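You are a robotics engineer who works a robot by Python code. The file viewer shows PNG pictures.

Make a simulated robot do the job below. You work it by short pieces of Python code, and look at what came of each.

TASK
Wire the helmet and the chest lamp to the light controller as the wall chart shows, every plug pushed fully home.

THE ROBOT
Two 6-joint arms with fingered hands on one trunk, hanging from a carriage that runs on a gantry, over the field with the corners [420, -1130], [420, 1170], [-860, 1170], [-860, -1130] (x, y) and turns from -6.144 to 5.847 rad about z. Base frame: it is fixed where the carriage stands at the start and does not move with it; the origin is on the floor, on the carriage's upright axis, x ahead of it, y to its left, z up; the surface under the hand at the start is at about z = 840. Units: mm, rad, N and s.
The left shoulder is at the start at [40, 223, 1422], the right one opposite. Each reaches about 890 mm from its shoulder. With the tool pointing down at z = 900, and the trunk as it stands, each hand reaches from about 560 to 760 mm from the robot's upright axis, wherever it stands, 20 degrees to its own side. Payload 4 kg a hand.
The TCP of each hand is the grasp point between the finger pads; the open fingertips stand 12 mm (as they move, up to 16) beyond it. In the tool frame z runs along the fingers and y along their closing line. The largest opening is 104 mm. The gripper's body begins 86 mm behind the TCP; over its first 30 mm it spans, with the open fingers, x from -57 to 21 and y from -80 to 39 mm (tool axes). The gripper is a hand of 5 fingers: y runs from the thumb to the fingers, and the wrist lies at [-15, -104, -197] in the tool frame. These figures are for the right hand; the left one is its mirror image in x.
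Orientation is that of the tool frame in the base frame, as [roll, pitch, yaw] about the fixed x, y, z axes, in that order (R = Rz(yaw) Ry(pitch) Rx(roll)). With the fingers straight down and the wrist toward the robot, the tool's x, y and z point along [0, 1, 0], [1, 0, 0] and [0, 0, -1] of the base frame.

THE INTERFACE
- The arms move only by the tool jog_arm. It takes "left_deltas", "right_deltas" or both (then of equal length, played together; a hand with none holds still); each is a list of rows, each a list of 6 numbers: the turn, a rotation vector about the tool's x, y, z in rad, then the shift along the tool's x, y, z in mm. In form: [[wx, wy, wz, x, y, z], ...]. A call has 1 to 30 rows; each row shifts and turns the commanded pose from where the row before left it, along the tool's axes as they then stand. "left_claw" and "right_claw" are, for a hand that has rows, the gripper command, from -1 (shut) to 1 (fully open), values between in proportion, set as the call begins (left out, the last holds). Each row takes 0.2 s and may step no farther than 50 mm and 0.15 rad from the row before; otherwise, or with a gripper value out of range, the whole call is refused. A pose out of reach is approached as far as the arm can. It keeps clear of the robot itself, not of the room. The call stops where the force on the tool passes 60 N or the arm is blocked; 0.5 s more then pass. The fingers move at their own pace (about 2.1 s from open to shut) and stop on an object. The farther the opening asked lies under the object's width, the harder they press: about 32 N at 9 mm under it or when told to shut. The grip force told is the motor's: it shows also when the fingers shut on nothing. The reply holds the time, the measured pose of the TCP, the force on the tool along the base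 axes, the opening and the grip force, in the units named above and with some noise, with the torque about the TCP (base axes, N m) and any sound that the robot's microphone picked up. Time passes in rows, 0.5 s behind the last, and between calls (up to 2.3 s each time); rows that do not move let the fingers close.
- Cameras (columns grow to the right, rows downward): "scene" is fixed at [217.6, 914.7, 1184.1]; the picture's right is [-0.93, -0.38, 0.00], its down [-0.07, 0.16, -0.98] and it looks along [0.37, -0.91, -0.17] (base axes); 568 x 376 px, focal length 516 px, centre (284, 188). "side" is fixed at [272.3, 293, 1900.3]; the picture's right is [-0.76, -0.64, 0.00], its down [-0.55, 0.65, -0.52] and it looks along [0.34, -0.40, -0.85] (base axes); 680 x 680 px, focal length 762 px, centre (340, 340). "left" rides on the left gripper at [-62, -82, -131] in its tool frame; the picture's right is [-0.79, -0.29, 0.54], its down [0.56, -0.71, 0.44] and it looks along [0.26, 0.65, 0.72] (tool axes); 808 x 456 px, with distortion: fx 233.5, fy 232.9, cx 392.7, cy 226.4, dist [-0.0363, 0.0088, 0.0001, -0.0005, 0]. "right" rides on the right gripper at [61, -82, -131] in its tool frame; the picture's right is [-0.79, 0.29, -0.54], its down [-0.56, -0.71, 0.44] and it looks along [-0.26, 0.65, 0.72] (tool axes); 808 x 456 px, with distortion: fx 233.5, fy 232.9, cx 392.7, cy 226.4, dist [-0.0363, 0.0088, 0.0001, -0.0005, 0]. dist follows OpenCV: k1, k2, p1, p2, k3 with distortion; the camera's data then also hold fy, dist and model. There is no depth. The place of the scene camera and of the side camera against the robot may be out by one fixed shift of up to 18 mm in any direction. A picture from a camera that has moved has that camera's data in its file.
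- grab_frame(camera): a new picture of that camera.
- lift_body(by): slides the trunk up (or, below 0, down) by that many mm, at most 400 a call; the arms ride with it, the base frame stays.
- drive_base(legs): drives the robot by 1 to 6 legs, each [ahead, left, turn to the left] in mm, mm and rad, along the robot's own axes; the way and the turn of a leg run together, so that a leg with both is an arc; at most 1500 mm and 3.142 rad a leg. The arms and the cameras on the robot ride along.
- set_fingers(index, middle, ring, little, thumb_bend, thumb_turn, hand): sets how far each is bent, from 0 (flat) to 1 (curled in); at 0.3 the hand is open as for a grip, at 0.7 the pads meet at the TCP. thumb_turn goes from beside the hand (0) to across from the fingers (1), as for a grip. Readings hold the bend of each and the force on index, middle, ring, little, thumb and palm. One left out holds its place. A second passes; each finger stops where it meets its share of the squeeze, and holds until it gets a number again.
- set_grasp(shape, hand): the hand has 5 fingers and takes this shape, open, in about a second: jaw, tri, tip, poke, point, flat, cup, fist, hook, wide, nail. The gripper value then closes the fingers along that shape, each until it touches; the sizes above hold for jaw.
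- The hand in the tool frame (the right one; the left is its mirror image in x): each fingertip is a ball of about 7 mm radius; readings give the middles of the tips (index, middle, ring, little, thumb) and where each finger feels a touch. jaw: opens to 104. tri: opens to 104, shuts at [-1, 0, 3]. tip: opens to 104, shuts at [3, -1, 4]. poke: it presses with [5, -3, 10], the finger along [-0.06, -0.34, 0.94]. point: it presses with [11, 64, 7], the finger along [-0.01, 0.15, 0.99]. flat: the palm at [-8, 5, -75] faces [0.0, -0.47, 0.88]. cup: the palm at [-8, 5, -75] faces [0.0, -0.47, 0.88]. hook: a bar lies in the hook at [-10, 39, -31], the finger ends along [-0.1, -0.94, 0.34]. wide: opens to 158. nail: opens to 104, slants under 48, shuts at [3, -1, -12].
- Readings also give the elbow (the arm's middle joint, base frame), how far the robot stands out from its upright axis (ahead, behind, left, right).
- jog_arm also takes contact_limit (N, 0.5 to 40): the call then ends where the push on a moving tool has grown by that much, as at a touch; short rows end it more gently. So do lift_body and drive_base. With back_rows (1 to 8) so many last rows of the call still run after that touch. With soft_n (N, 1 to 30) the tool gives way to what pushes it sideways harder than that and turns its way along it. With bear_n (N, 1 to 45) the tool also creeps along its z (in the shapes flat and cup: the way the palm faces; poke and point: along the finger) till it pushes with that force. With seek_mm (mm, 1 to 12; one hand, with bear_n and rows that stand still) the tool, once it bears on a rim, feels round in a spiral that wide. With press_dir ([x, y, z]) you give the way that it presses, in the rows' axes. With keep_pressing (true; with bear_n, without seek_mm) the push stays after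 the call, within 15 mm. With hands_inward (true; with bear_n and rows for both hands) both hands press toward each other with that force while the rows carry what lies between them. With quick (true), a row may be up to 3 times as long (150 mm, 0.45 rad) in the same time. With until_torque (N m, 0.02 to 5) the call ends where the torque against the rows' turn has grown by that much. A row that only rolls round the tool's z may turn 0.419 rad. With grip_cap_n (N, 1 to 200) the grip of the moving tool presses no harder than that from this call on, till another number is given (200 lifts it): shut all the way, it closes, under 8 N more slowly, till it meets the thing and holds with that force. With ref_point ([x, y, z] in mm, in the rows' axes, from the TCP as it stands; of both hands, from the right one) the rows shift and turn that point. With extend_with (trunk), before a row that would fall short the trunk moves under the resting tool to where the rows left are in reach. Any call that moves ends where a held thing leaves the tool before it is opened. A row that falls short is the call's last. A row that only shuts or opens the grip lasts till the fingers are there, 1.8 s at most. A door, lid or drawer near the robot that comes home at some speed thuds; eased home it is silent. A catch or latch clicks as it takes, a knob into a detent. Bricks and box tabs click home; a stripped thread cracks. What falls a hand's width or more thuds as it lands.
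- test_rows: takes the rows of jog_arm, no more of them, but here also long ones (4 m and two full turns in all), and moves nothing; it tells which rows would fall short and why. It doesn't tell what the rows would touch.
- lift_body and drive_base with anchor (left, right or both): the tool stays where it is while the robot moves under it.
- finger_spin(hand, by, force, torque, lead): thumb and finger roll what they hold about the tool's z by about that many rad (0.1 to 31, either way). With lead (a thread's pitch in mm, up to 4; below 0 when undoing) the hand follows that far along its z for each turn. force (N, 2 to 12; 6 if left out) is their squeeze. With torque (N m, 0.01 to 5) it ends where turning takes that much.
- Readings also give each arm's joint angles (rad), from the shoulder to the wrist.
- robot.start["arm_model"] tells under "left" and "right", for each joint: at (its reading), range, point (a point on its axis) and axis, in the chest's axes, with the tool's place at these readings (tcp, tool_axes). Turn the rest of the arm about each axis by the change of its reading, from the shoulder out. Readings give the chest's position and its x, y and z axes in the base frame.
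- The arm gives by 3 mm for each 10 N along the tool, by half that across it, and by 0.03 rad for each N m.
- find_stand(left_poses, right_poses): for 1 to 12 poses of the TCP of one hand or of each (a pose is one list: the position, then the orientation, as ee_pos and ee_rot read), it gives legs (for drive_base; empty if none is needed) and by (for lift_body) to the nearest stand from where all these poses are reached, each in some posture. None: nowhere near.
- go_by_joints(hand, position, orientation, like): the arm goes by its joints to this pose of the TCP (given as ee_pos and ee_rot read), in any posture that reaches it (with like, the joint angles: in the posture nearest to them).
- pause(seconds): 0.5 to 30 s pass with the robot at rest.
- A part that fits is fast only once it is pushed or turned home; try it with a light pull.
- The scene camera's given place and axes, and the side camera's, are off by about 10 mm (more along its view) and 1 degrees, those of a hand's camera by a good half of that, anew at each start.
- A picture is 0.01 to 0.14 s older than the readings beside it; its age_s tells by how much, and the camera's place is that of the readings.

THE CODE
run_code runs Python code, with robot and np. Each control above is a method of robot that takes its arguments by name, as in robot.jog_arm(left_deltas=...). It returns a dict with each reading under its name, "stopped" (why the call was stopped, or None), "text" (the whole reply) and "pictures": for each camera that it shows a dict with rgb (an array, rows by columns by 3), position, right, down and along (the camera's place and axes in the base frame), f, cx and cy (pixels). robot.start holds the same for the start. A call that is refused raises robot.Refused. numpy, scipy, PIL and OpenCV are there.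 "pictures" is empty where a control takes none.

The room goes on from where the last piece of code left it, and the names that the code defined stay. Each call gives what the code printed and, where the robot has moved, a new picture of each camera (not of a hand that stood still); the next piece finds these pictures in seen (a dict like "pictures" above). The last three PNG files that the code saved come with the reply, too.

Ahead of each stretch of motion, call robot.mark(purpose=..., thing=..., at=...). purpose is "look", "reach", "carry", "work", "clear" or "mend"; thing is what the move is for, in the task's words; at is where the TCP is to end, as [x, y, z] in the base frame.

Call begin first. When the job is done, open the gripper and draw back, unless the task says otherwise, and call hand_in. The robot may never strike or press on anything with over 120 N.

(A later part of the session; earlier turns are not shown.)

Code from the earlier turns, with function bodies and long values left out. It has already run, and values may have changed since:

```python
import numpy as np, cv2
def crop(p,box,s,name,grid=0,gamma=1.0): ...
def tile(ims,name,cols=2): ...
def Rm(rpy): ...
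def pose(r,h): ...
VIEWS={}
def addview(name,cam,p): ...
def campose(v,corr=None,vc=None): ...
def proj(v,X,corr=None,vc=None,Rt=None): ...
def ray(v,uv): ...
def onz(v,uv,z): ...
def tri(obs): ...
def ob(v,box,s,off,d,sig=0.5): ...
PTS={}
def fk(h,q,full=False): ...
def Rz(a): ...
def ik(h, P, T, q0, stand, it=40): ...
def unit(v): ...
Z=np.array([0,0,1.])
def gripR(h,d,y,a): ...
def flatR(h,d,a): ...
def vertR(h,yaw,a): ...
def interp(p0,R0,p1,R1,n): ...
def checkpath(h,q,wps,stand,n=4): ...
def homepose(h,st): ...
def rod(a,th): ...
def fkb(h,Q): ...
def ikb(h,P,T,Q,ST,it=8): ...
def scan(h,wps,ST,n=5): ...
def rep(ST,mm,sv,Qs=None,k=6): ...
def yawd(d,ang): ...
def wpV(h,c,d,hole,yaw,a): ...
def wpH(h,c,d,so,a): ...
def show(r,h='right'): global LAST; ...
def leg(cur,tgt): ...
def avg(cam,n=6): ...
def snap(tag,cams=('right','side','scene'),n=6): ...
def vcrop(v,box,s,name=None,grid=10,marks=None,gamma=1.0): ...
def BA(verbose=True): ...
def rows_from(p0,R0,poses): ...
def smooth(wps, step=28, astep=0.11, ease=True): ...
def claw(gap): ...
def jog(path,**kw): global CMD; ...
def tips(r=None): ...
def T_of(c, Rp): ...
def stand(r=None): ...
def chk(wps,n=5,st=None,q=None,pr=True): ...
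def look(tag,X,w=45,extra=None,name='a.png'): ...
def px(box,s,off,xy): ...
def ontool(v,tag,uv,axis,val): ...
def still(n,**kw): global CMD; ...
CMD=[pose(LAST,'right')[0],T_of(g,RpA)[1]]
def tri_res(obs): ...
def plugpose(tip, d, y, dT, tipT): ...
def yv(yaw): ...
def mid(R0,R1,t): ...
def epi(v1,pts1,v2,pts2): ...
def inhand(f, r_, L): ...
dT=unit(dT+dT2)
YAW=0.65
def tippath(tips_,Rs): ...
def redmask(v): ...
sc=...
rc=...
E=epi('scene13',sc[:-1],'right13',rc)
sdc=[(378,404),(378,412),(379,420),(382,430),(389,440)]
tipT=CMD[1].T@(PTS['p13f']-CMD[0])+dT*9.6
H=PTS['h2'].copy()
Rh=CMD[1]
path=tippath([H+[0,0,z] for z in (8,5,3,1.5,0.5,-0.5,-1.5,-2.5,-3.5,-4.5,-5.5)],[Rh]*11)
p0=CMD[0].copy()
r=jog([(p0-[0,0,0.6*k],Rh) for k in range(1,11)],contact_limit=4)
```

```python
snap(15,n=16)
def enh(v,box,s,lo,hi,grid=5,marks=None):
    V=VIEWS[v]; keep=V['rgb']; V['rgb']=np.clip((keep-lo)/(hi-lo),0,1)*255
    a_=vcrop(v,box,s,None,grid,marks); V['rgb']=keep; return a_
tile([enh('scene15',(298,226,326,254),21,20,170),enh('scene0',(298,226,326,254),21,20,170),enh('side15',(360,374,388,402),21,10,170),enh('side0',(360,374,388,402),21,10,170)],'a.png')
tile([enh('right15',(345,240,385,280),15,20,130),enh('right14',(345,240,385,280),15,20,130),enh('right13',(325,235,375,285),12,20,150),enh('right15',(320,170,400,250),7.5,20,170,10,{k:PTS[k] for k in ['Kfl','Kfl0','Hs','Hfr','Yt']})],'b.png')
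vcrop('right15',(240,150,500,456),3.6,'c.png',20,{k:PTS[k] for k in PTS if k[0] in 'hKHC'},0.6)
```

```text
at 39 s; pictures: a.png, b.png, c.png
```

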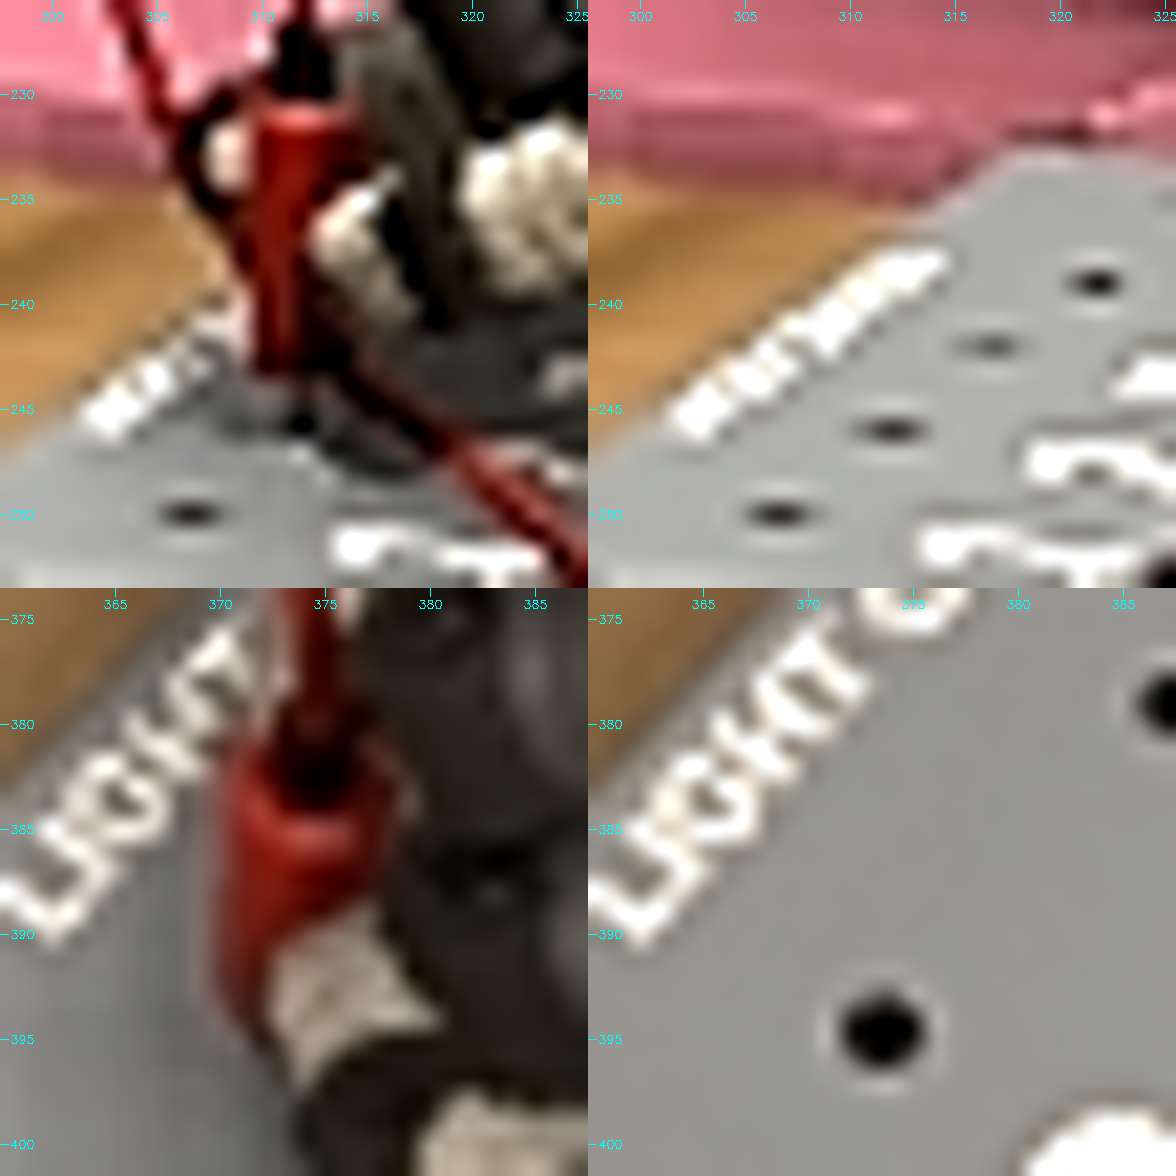

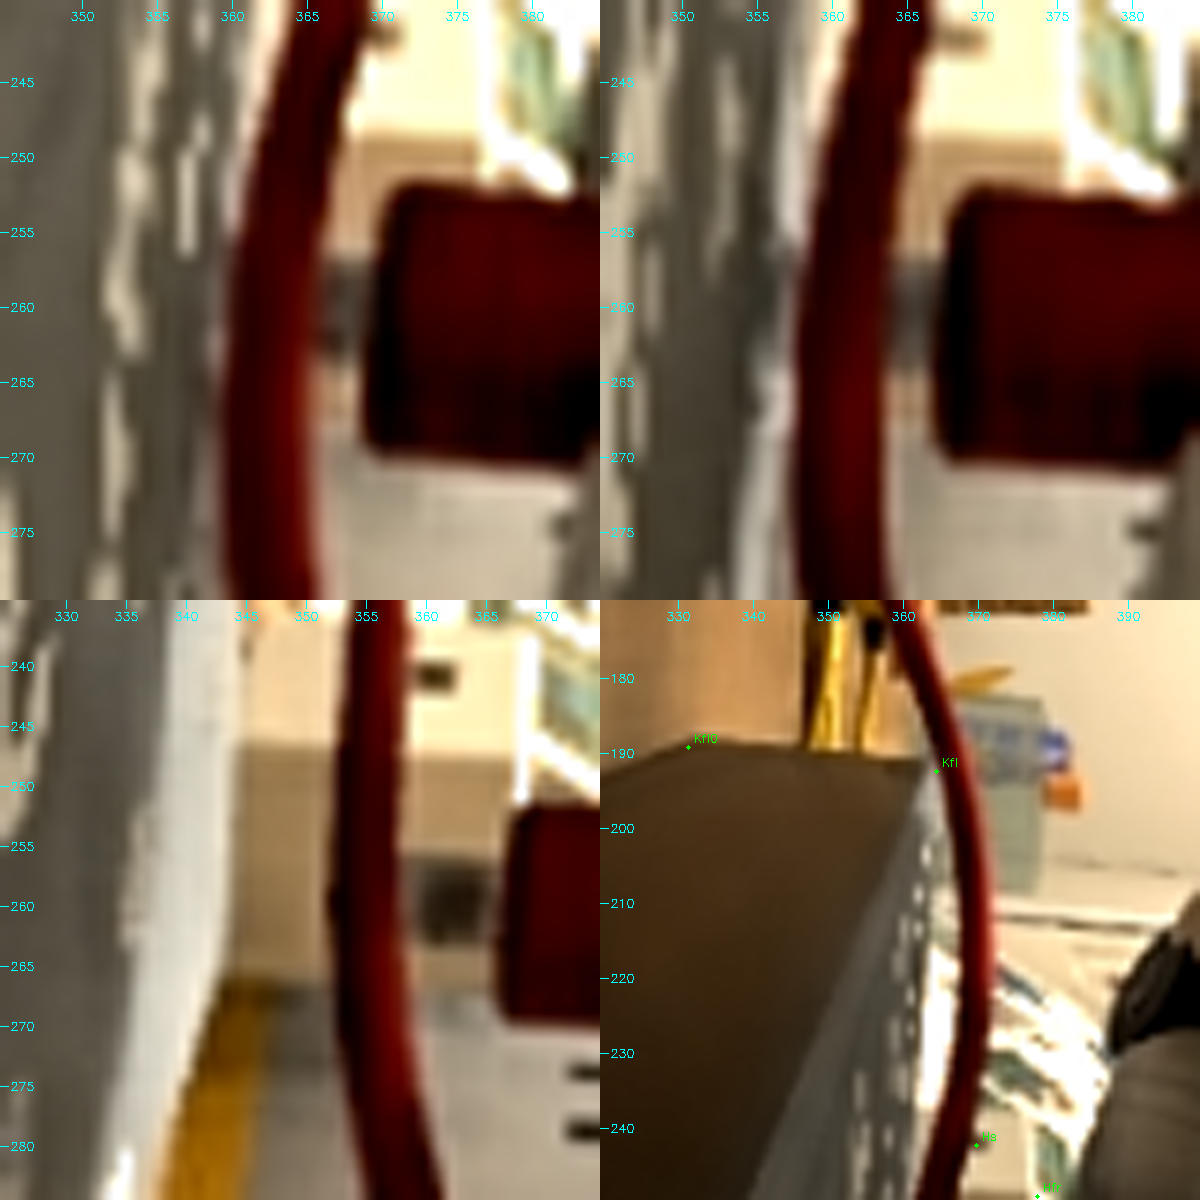

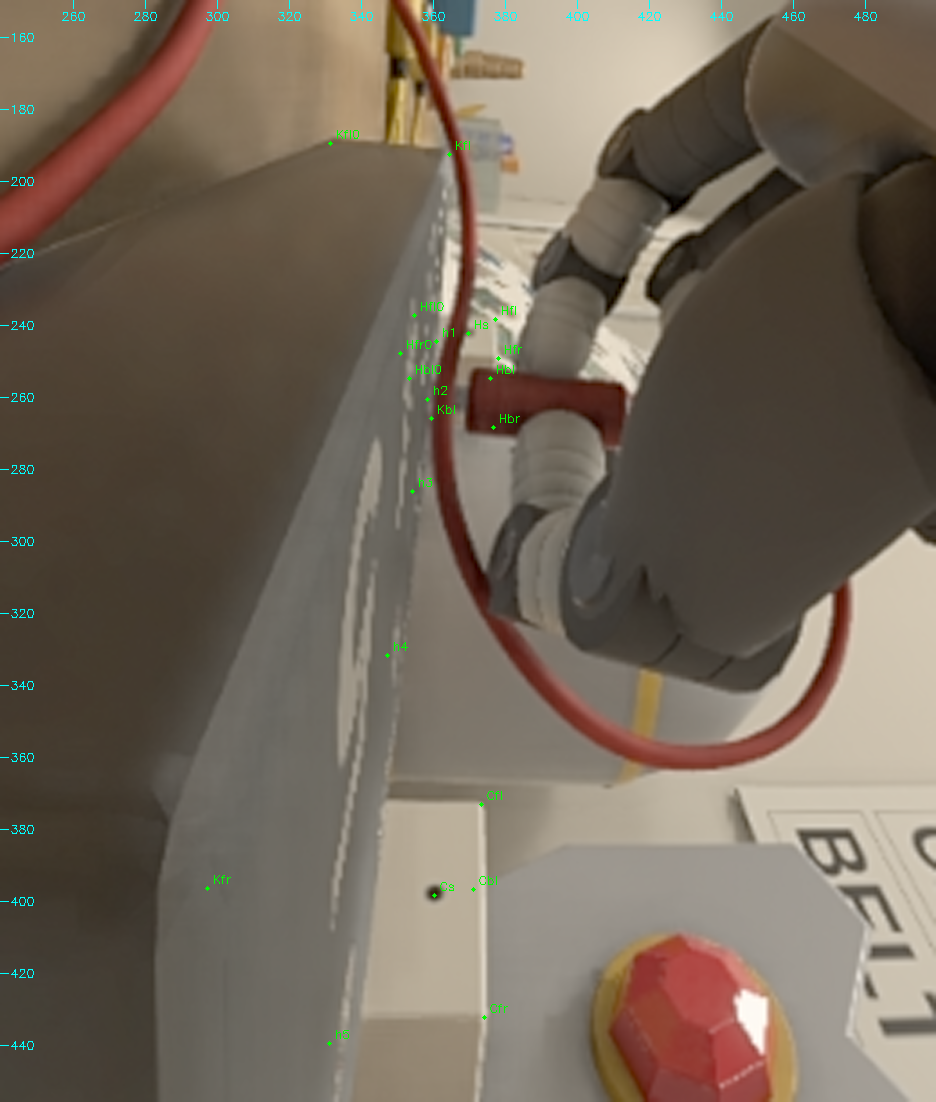

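```python
p0=CMD[0].copy(); CMD[1]=Rh
r=jog([(p0,Rh)]*2+[(p0-[0,0,0.6*k],Rh) for k in range(1,14)],contact_limit=10,grip_cap_n=12,right_claw=-1)
print(pose(r,'right')[0]-p0); print([l for l in r['text'].split('\n') if 'sound' in l or 'heard' in l or 'click' in l])
snap(16); look(16,H+[0,0,12],50,{k:PTS[k] for k in ['h1','h2','h3','h4']})
```

```text
stopped: None t 42.5
  right_ee_pos [578.6, -136.9, 885.9]
  right_ee_rot [2.531, 1.023, -3.029]
  right_wrist_force [0.2, 0.1, 9.5]
  right_wrist_torque [-0.06, 0.06, 0.01]
  right_finger_gap 3.7
  right_finger_force 12.2
  right_shape nail
  right_bend [0.75, 1.0, 1.0, 1.0, 0.5, 1.0]
  right_finger forces [11.9, 0.1, 0.0, 0.0, 11.5, 0.1]
  right_fingertips [[5.8, 6.9, -12.1], [-10.1, -3.4, -59.0], [-26.8, -3.8, -65.2], [-41.8, -7.3, -69.8], [-2.9, -12.2, -14.2]]
  right_touch [[3.1, 2.1, -7.7], None, None, None, [-0.1, -6.5, -8.1]]
  right_joint angles [-0.258, 0.539, 0.0, 1.51, 2.22, -0.74, -2.901]
  right_elbow [305.0, -502.2, 1129.8]
  right joints allow a turn about the tool's z of [0.698, -1.571]
  robot x, y, heading [54.0, -190.5, 0.698]
  chest position [54.2, -190.5, 1421.4]
  err vs goal [0.8 2.2 4.3] [-1.66 -2.    0.92] mrad
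[ 0.8  2.2 -3.5]
[]
right16 (335, 212, 435, 312) 6.0
side16 (344, 361, 404, 421) 10.0
scene16 (282, 211, 342, 271) 10.0
at 42 s; pictures: scene, right, side, a.png
```

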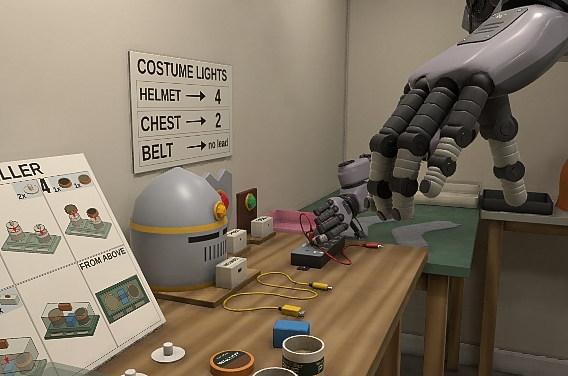

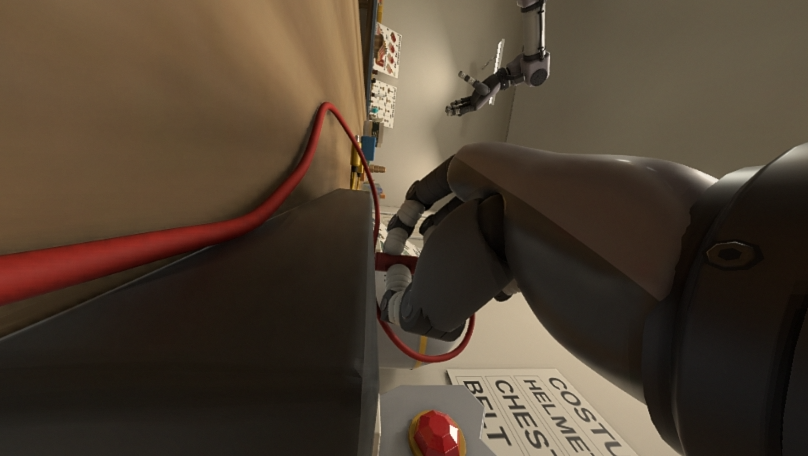

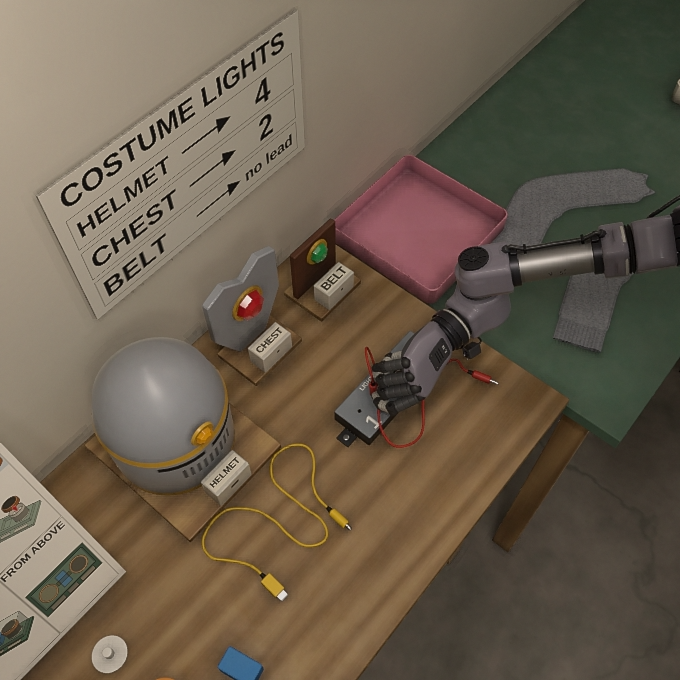

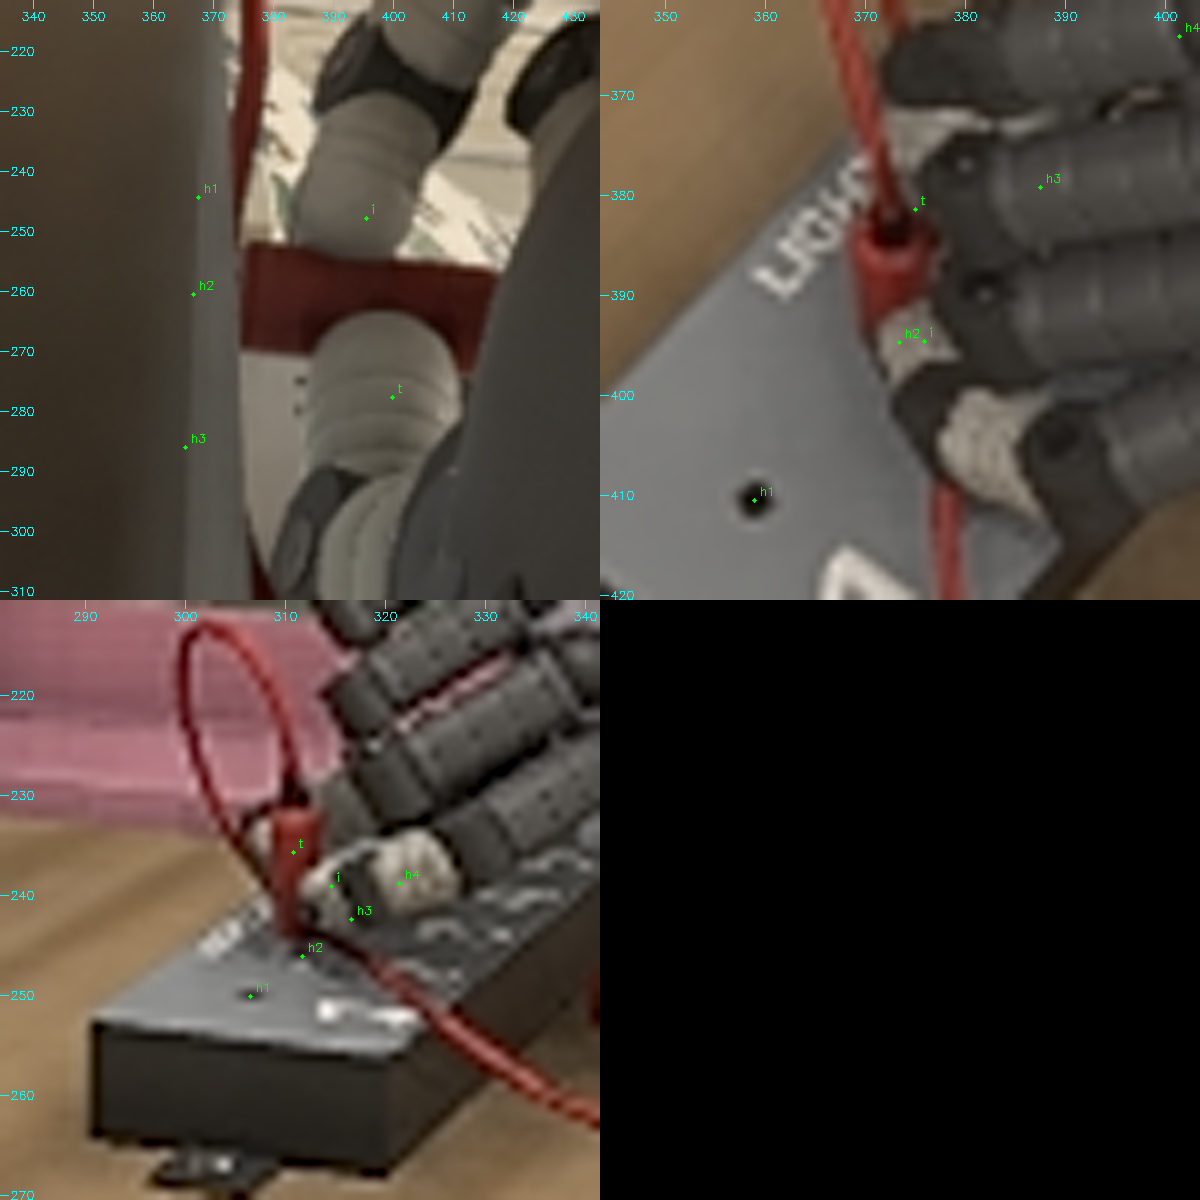

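```python
snap(16,n=16)
def cyl(a_,v,box,s,f,d,L=28.6,rad=6.0,pinL=9.6,pinr=2.75,col=(0,255,0)):
    d=unit(d); e1=unit(np.cross(d,[0.3,0.5,0.8])); e2=np.cross(d,e1); th=np.linspace(0,2*np.pi,40)
    for c_,r_ in [(f,rad),(f-d*L,rad),(f+d*pinL,pinr)]:
        P_=c_+r_*(np.outer(np.cos(th),e1)+np.outer(np.sin(th),e2))
        u=((proj(v,P_)-np.array(box[:2]))*s).astype(np.int32); cv2.polylines(a_,[u],True,col,1)
    return a_
ims=[]
for tag in (15,16):
    for v,b in [('scene',(298,224,326,252)),('side',(360,374,388,402))]:
        ims.append(cyl(enh(v+str(tag),b,21,15,170),v+str(tag),b,21,H+[0,0,7.7],-Z))
tile(ims,'a.png')
vcrop('right16',(350,200,450,340),7,'b.png',10,None,0.55)
```

```text
at 42 s; pictures: a.png, b.png
```

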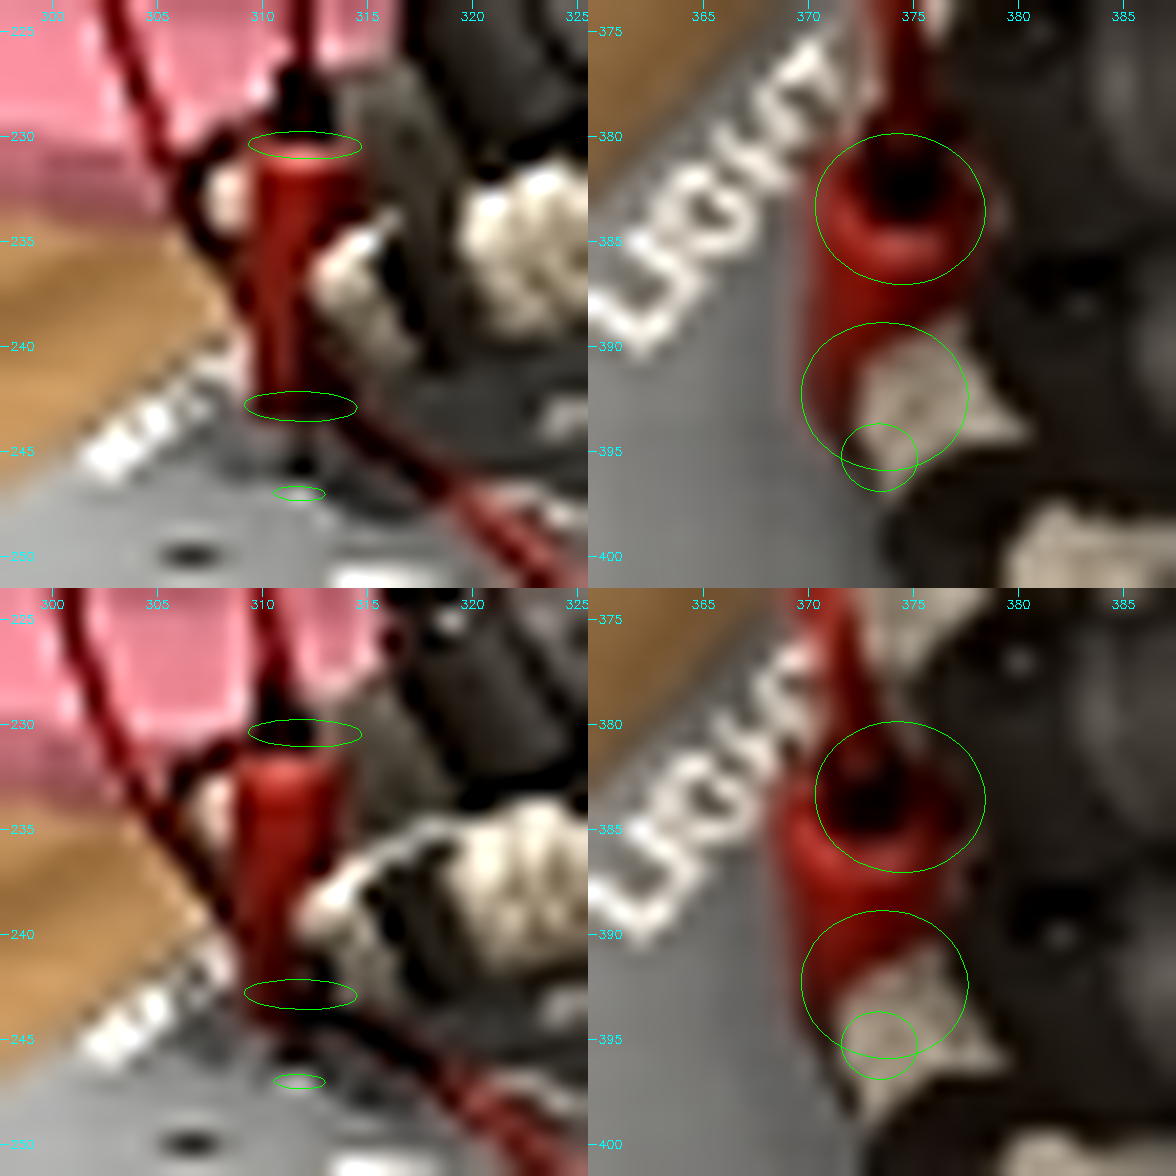

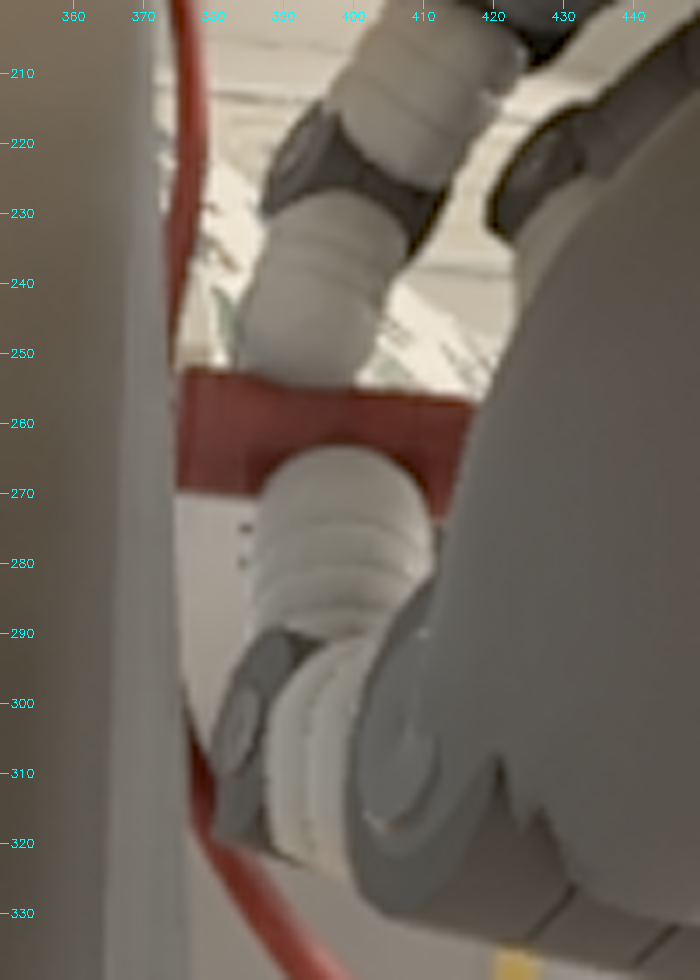

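```python
for tag,us,uc in [(15,(312+588-588,208),(303,148)),(16,(280,240),(283,176))]:
    print(tri_res([('side%d'%tag,px((360,374),21,(0,0),us)),('scene%d'%tag,px((298,224),21,(0,0),uc))]))
p0=CMD[0].copy()
lat=np.array([-1.7,-1.7,0])
r=jog([(p0+lat*min(1,k/3)-[0,0,0.7*max(0,k-1)],Rh) for k in range(1,11)],contact_limit=8,grip_cap_n=15,right_claw=-1)
print(pose(r,'right')[0]-p0)
def sounds(r): print([l for l in r['text'].split('\n') if not l.startswith(('left','right','robot x','chest','stands','trunk','time'))])
sounds(r)
snap(17,n=10)
ims=[]
for v,b in [('scene',(298,224,326,252)),('side',(360,374,388,402))]:
    ims.append(cyl(enh(v+'17',b,21,15,170),v+'17',b,21,H,-Z))
ims.append(vcrop('right17',(350,220,450,330),5.3,None,10,None,0.55))
tile(ims,'a.png')
```

```text
(array([ 572.47, -145.4 ,  905.68]), [[-0.0, -0.0], [0.0, 0.0]])
(array([ 573.63, -143.09,  902.99]), [[-0.2, -0.1], [0.1, 0.0]])
stopped: None t 44.8
  right_ee_pos [577.9, -137.7, 879.3]
  right_ee_rot [2.529, 1.024, -3.03]
  right_wrist_force [-0.6, 0.5, 9.8]
  right_wrist_torque [-0.03, 0.02, -0.02]
  right_finger_gap 2.4
  right_finger_force 14.7
  right_shape nail
  right_bend [0.75, 1.0, 1.0, 1.0, 0.5, 1.0]
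  right_finger forces [15.4, 0.0, 0.0, 0.0, 15.0, 0.0]
  right_fingertips [[5.7, 7.1, -11.1], [-10.1, -3.4, -59.0], [-26.8, -3.8, -65.2], [-41.8, -7.3, -69.8], [-4.2, -10.3, -14.0]]
  right_touch [[3.3, 3.2, -7.7], None, None, None, [-1.7, -5.7, -7.9]]
  right_joint angles [-0.251, 0.531, 0.0, 1.485, 2.227, -0.756, -2.922]
  right_elbow [305.6, -499.2, 1127.6]
  right joints allow a turn about the tool's z of [0.698, -1.396]
  robot x, y, heading [54.0, -190.5, 0.698]
  chest position [54.2, -190.6, 1421.5]
  heard snap
  err vs goal [1.8 3.1 4. ] [-0.52 -2.88  1.62] mrad
[ 0.1  1.4 -2.3]
['heard: snap']
at 45 s; pictures: scene, right, side, a.png
```

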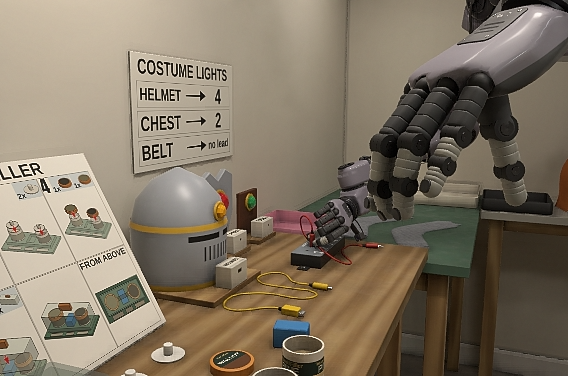

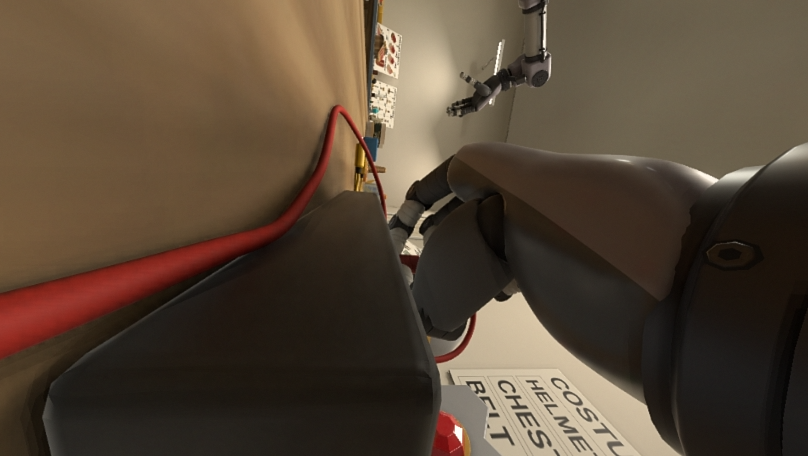

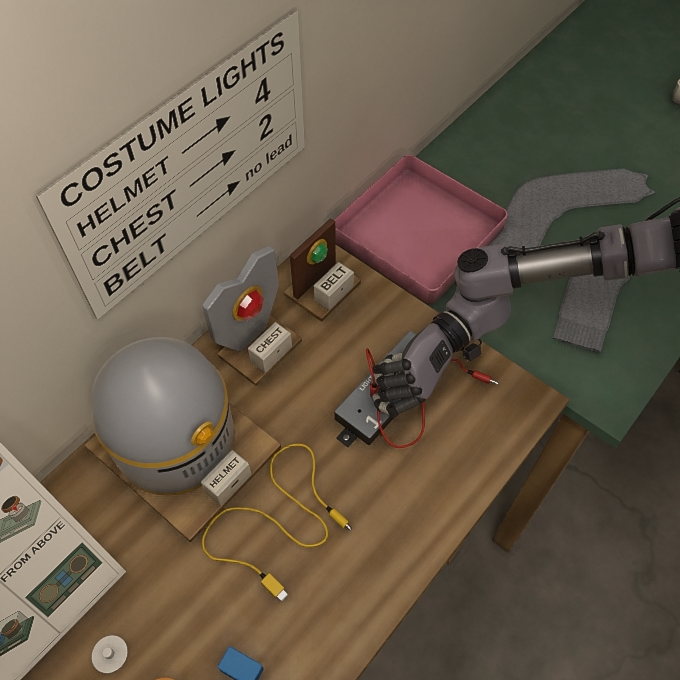

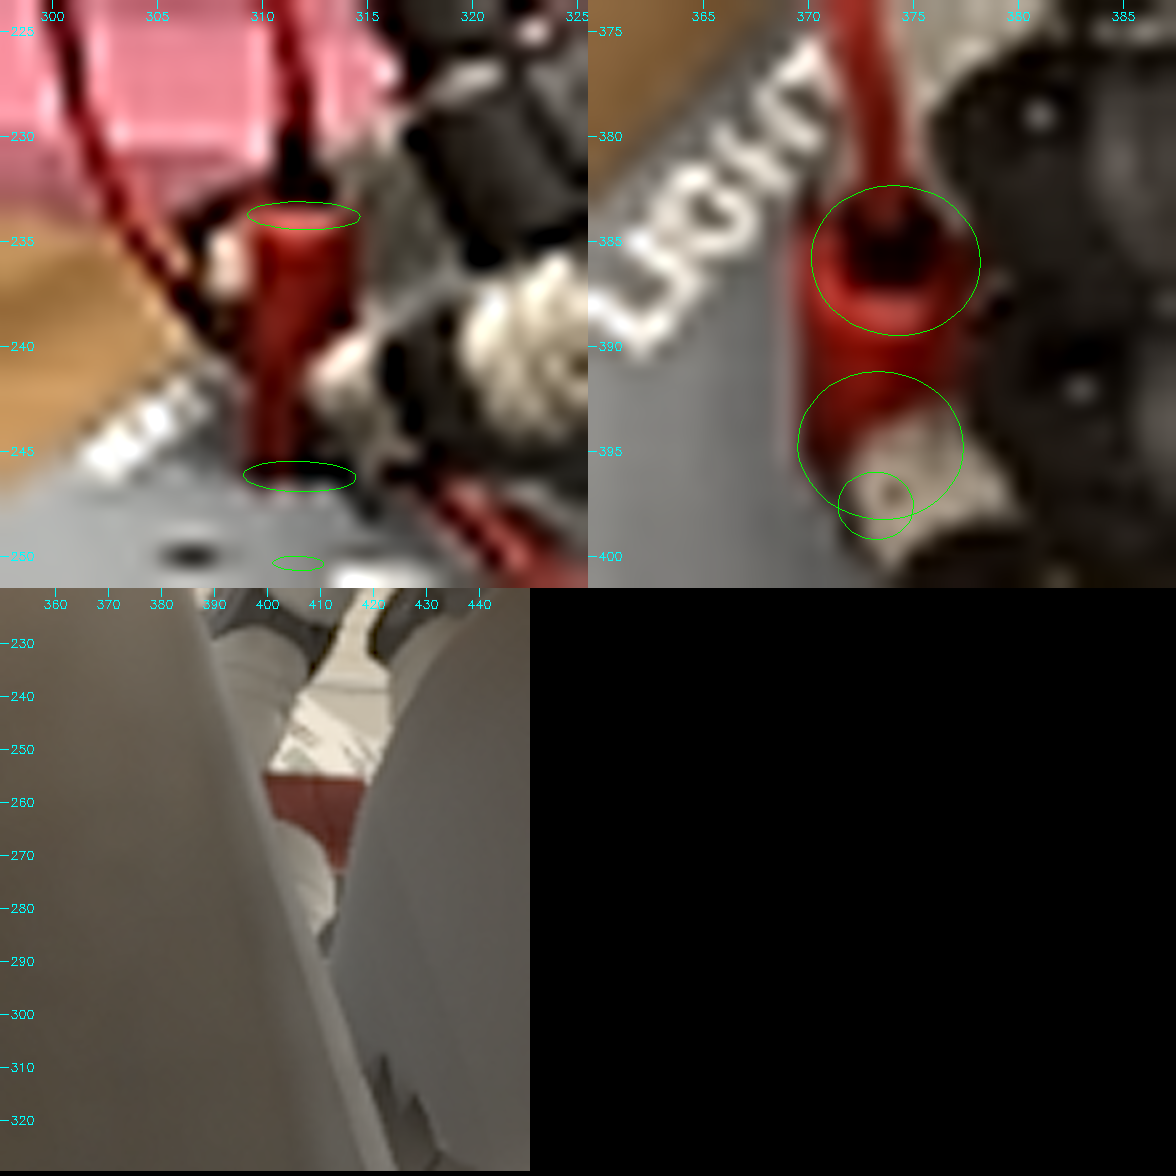

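```python
p0=CMD[0].copy(); z0=pose(LAST,'right')[0]
r=jog([(p0-[0,0,0.6*k],Rh) for k in (1,2,3,3,3)])
print(pose(r,'right')[0]-z0); sounds(r)
snap(18,n=10)
ims=[]
for tag in (17,18):
  for v,b in [('scene',(298,224,326,252)),('side',(360,374,388,402))]:
    ims.append(cyl(enh(v+str(tag),b,21,15,170),v+str(tag),b,21,H,-Z))
tile(ims,'a.png')
```

```text
stopped: None t 45.9
  right_ee_pos [576.8, -137.7, 878.7]
  right_ee_rot [2.529, 1.026, -3.03]
  right_wrist_force [-1.5, -1.2, 13.6]
  right_mean force [-0.77, -0.66, 12.98]
  right_wrist_torque [-0.07, 0.04, -0.02]
  right_finger_gap 2.6
  right_finger_force 14.8
  right_shape nail
  right_bend [0.75, 1.0, 1.0, 1.0, 0.5, 1.0]
  right_finger forces [15.8, 0.0, 0.0, 0.1, 15.7, 0.0]
  right_fingertips [[5.7, 7.1, -11.1], [-10.1, -3.4, -59.0], [-26.8, -3.8, -65.2], [-41.8, -7.3, -69.8], [-4.2, -10.3, -14.0]]
  right_touch [[3.3, 2.8, -7.0], None, None, None, [-1.0, -6.2, -8.6]]
  right_joint angles [-0.25, 0.529, 0.0, 1.48, 2.227, -0.757, -2.925]
  right_elbow [305.6, -499.2, 1127.6]
  right joints allow a turn about the tool's z of [0.698, -1.396]
  robot x, y, heading [54.0, -190.5, 0.698]
  chest position [54.2, -190.6, 1421.4]
  err vs goal [0.7 3.1 5.2] [-0.3  -4.87  1.62] mrad
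[-1.1  0.  -0.6]
[]
at 46 s; pictures: scene, side, a.png
```

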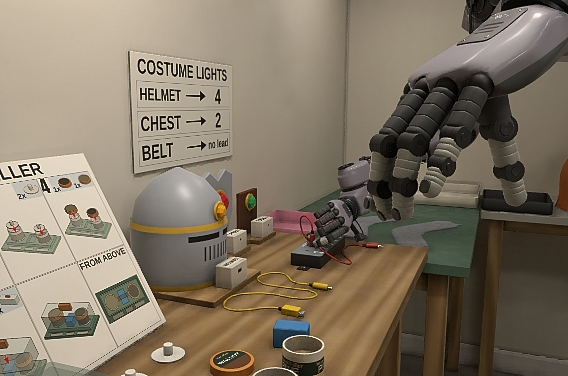

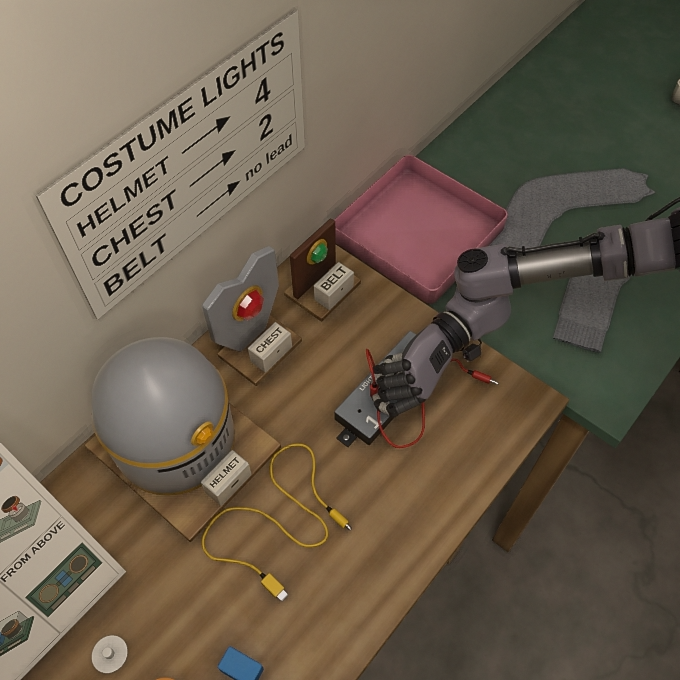

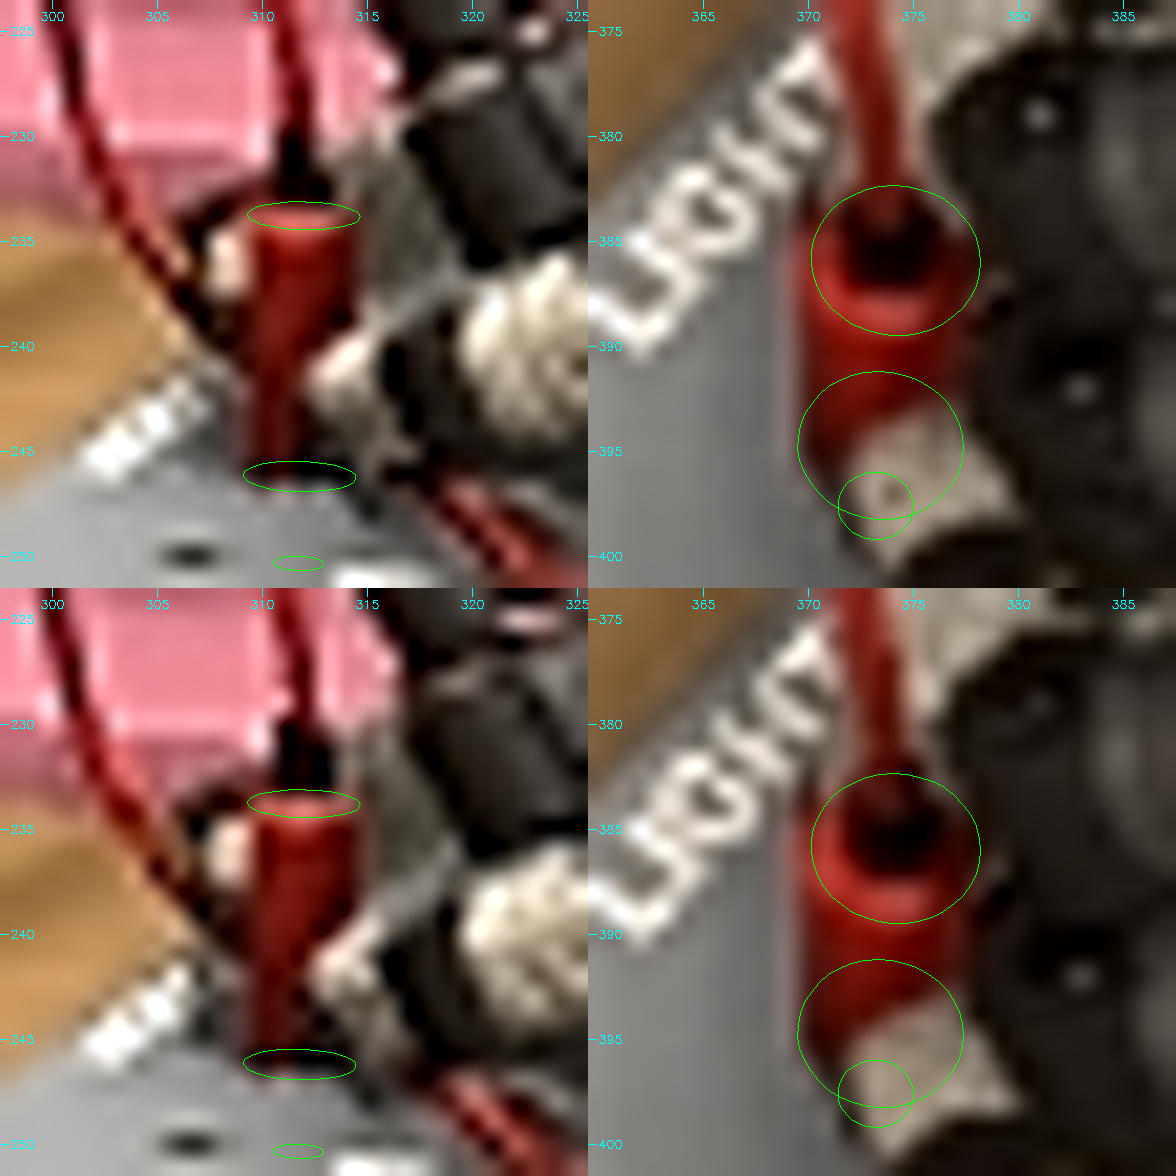

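```python
p0=CMD[0].copy()
robot.mark(purpose='work',thing='light pull on the red barrel plug in socket 2',at=(p0+[0,1,7]).round().tolist())
r=jog([(p0+np.array([0.3,1.2,0])*min(1,z/5)+[0,0,z],Rh) for z in (2,4,5.8,7,7.6,7.6,7.6)])
snap(19,n=8)
ims=[]
for tag in (19,):
  for v,b in [('scene',(298,224,326,252)),('side',(360,374,388,402))]:
    ims.append(cyl(enh(v+str(tag),b,21,15,170),v+str(tag),b,21,H,-Z))
tile(ims,'a.png')
```

```text
stopped: None t 47.4
  right_ee_pos [577.2, -138.3, 882.1]
  right_ee_rot [2.532, 1.025, -3.029]
  right_wrist_force [-1.0, -0.5, -0.1]
  right_mean force [-0.82, 0.24, -0.95]
  right_wrist_torque [-0.01, -0.06, 0.02]
  right_finger_gap 1.3
  right_finger_force 7.0
  right_shape nail
  right_bend [0.75, 1.0, 1.0, 1.0, 0.5, 1.0]
  right_finger forces [9.4, 0.0, 0.0, 0.0, 9.2, 0.0]
  right_fingertips [[5.6, 5.9, -11.3], [-10.1, -3.4, -59.0], [-27.8, -3.6, -65.9], [-41.8, -7.3, -69.8], [-2.5, -11.5, -13.0]]
  right_touch [[2.9, 1.5, -7.4], None, None, None, [0.0, -7.9, -8.4]]
  right_joint angles [-0.258, 0.536, 0.0, 1.499, 2.224, -0.745, -2.911]
  right_elbow [306.9, -500.1, 1128.9]
  right joints allow a turn about the tool's z of [0.698, -1.571]
  robot x, y, heading [54.0, -190.5, 0.698]
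  chest position [52.9, -190.8, 1421.5]
  err vs goal [0.8 1.3 1. ] [-1.96 -4.04  0.06] mrad
at 47 s; pictures: scene, side, a.png
```

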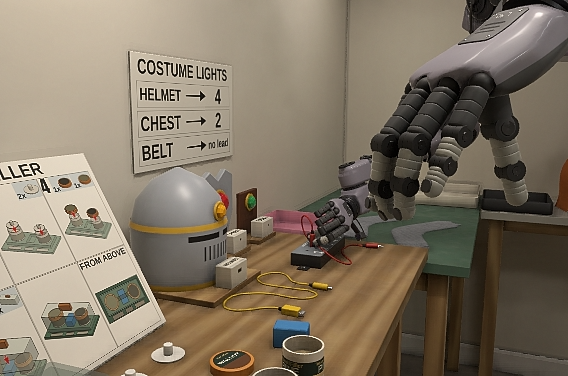

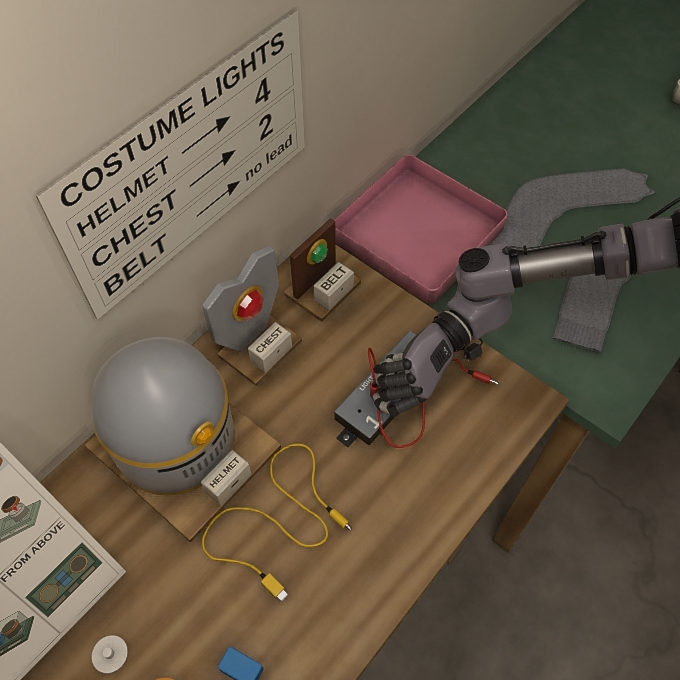

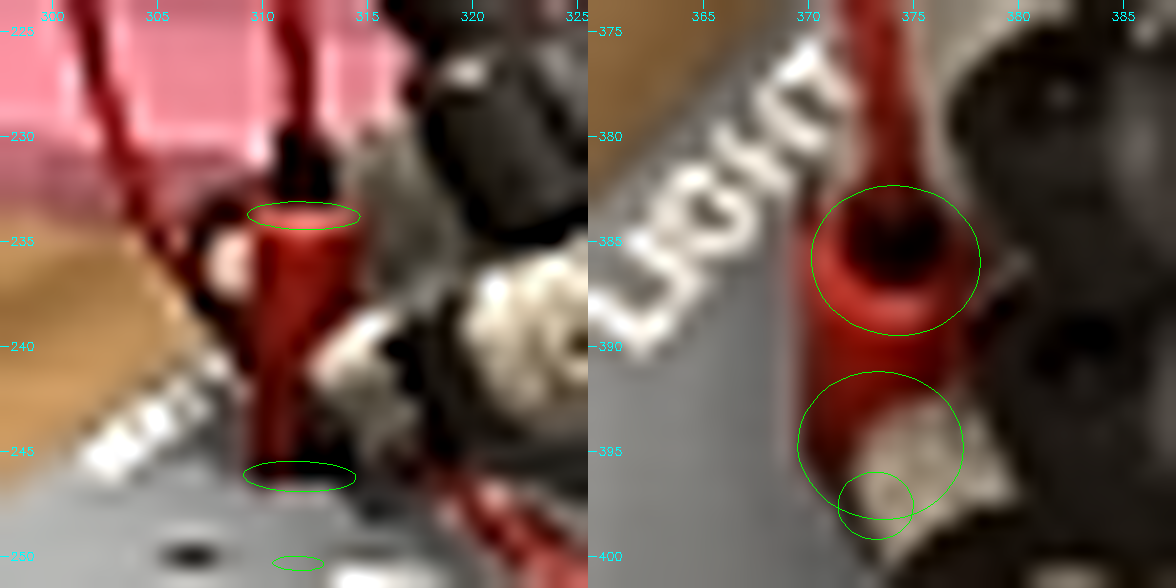

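```python
u=np.array([np.cos(YAW),np.sin(YAW),0]); p0=CMD[0].copy()
robot.mark(purpose='clear',thing='barrel plug of the red chest lamp lead',at=(p0-u*55+[0,0,30]).round().tolist())
path=[(p0,Rh)]*3+[(p0-u*s+[0,0,z],Rh) for s,z in [(2,0.5),(7,2),(15,5),(25,10),(36,17),(47,25),(54,30)]]
r=jog(path,right_claw=claw(21))
snap(20); look(20,H+[0,0,12],50,{k:PTS[k] for k in ['h1','h2','h3','h4']})
```

```text
stopped: None t 50.4
  right_ee_pos [533.8, -171.1, 911.1]
  right_ee_rot [2.535, 1.022, -3.028]
  right_wrist_force [-0.1, -0.4, 0.9]
  right_wrist_torque [0.01, 0.02, -0.04]
  right_finger_gap 20.0
  right_finger_force 0.0
  right_shape nail
  right_bend [0.72, 0.93, 0.95, 0.96, 0.5, 1.0]
  right_finger forces [0.0, 0.1, 0.1, 0.1, 0.1, 0.0]
  right_fingertips [[6.8, 17.0, -11.8], [-10.4, -3.4, -47.4], [-25.9, -7.4, -54.4], [-42.0, -9.1, -62.1], [0.6, -19.3, -13.2]]
  right_joint angles [-0.463, 0.656, 0.0, 1.709, 2.403, -0.63, -2.991]
  right_elbow [287.8, -556.9, 1163.5]
  right joints allow a turn about the tool's z of [0.0, -1.571]
  robot x, y, heading [54.0, -190.5, 0.698]
  chest position [53.0, -191.0, 1421.5]
  err vs goal [ 0.39  1.18 -0.  ] [-3.85 -1.24 -1.49] mrad
right20 (296, 244, 396, 344) 6.0
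side20 (344, 361, 404, 421) 10.0
scene20 (282, 211, 342, 271) 10.0
at 50 s; pictures: scene, right, side, a.png
```

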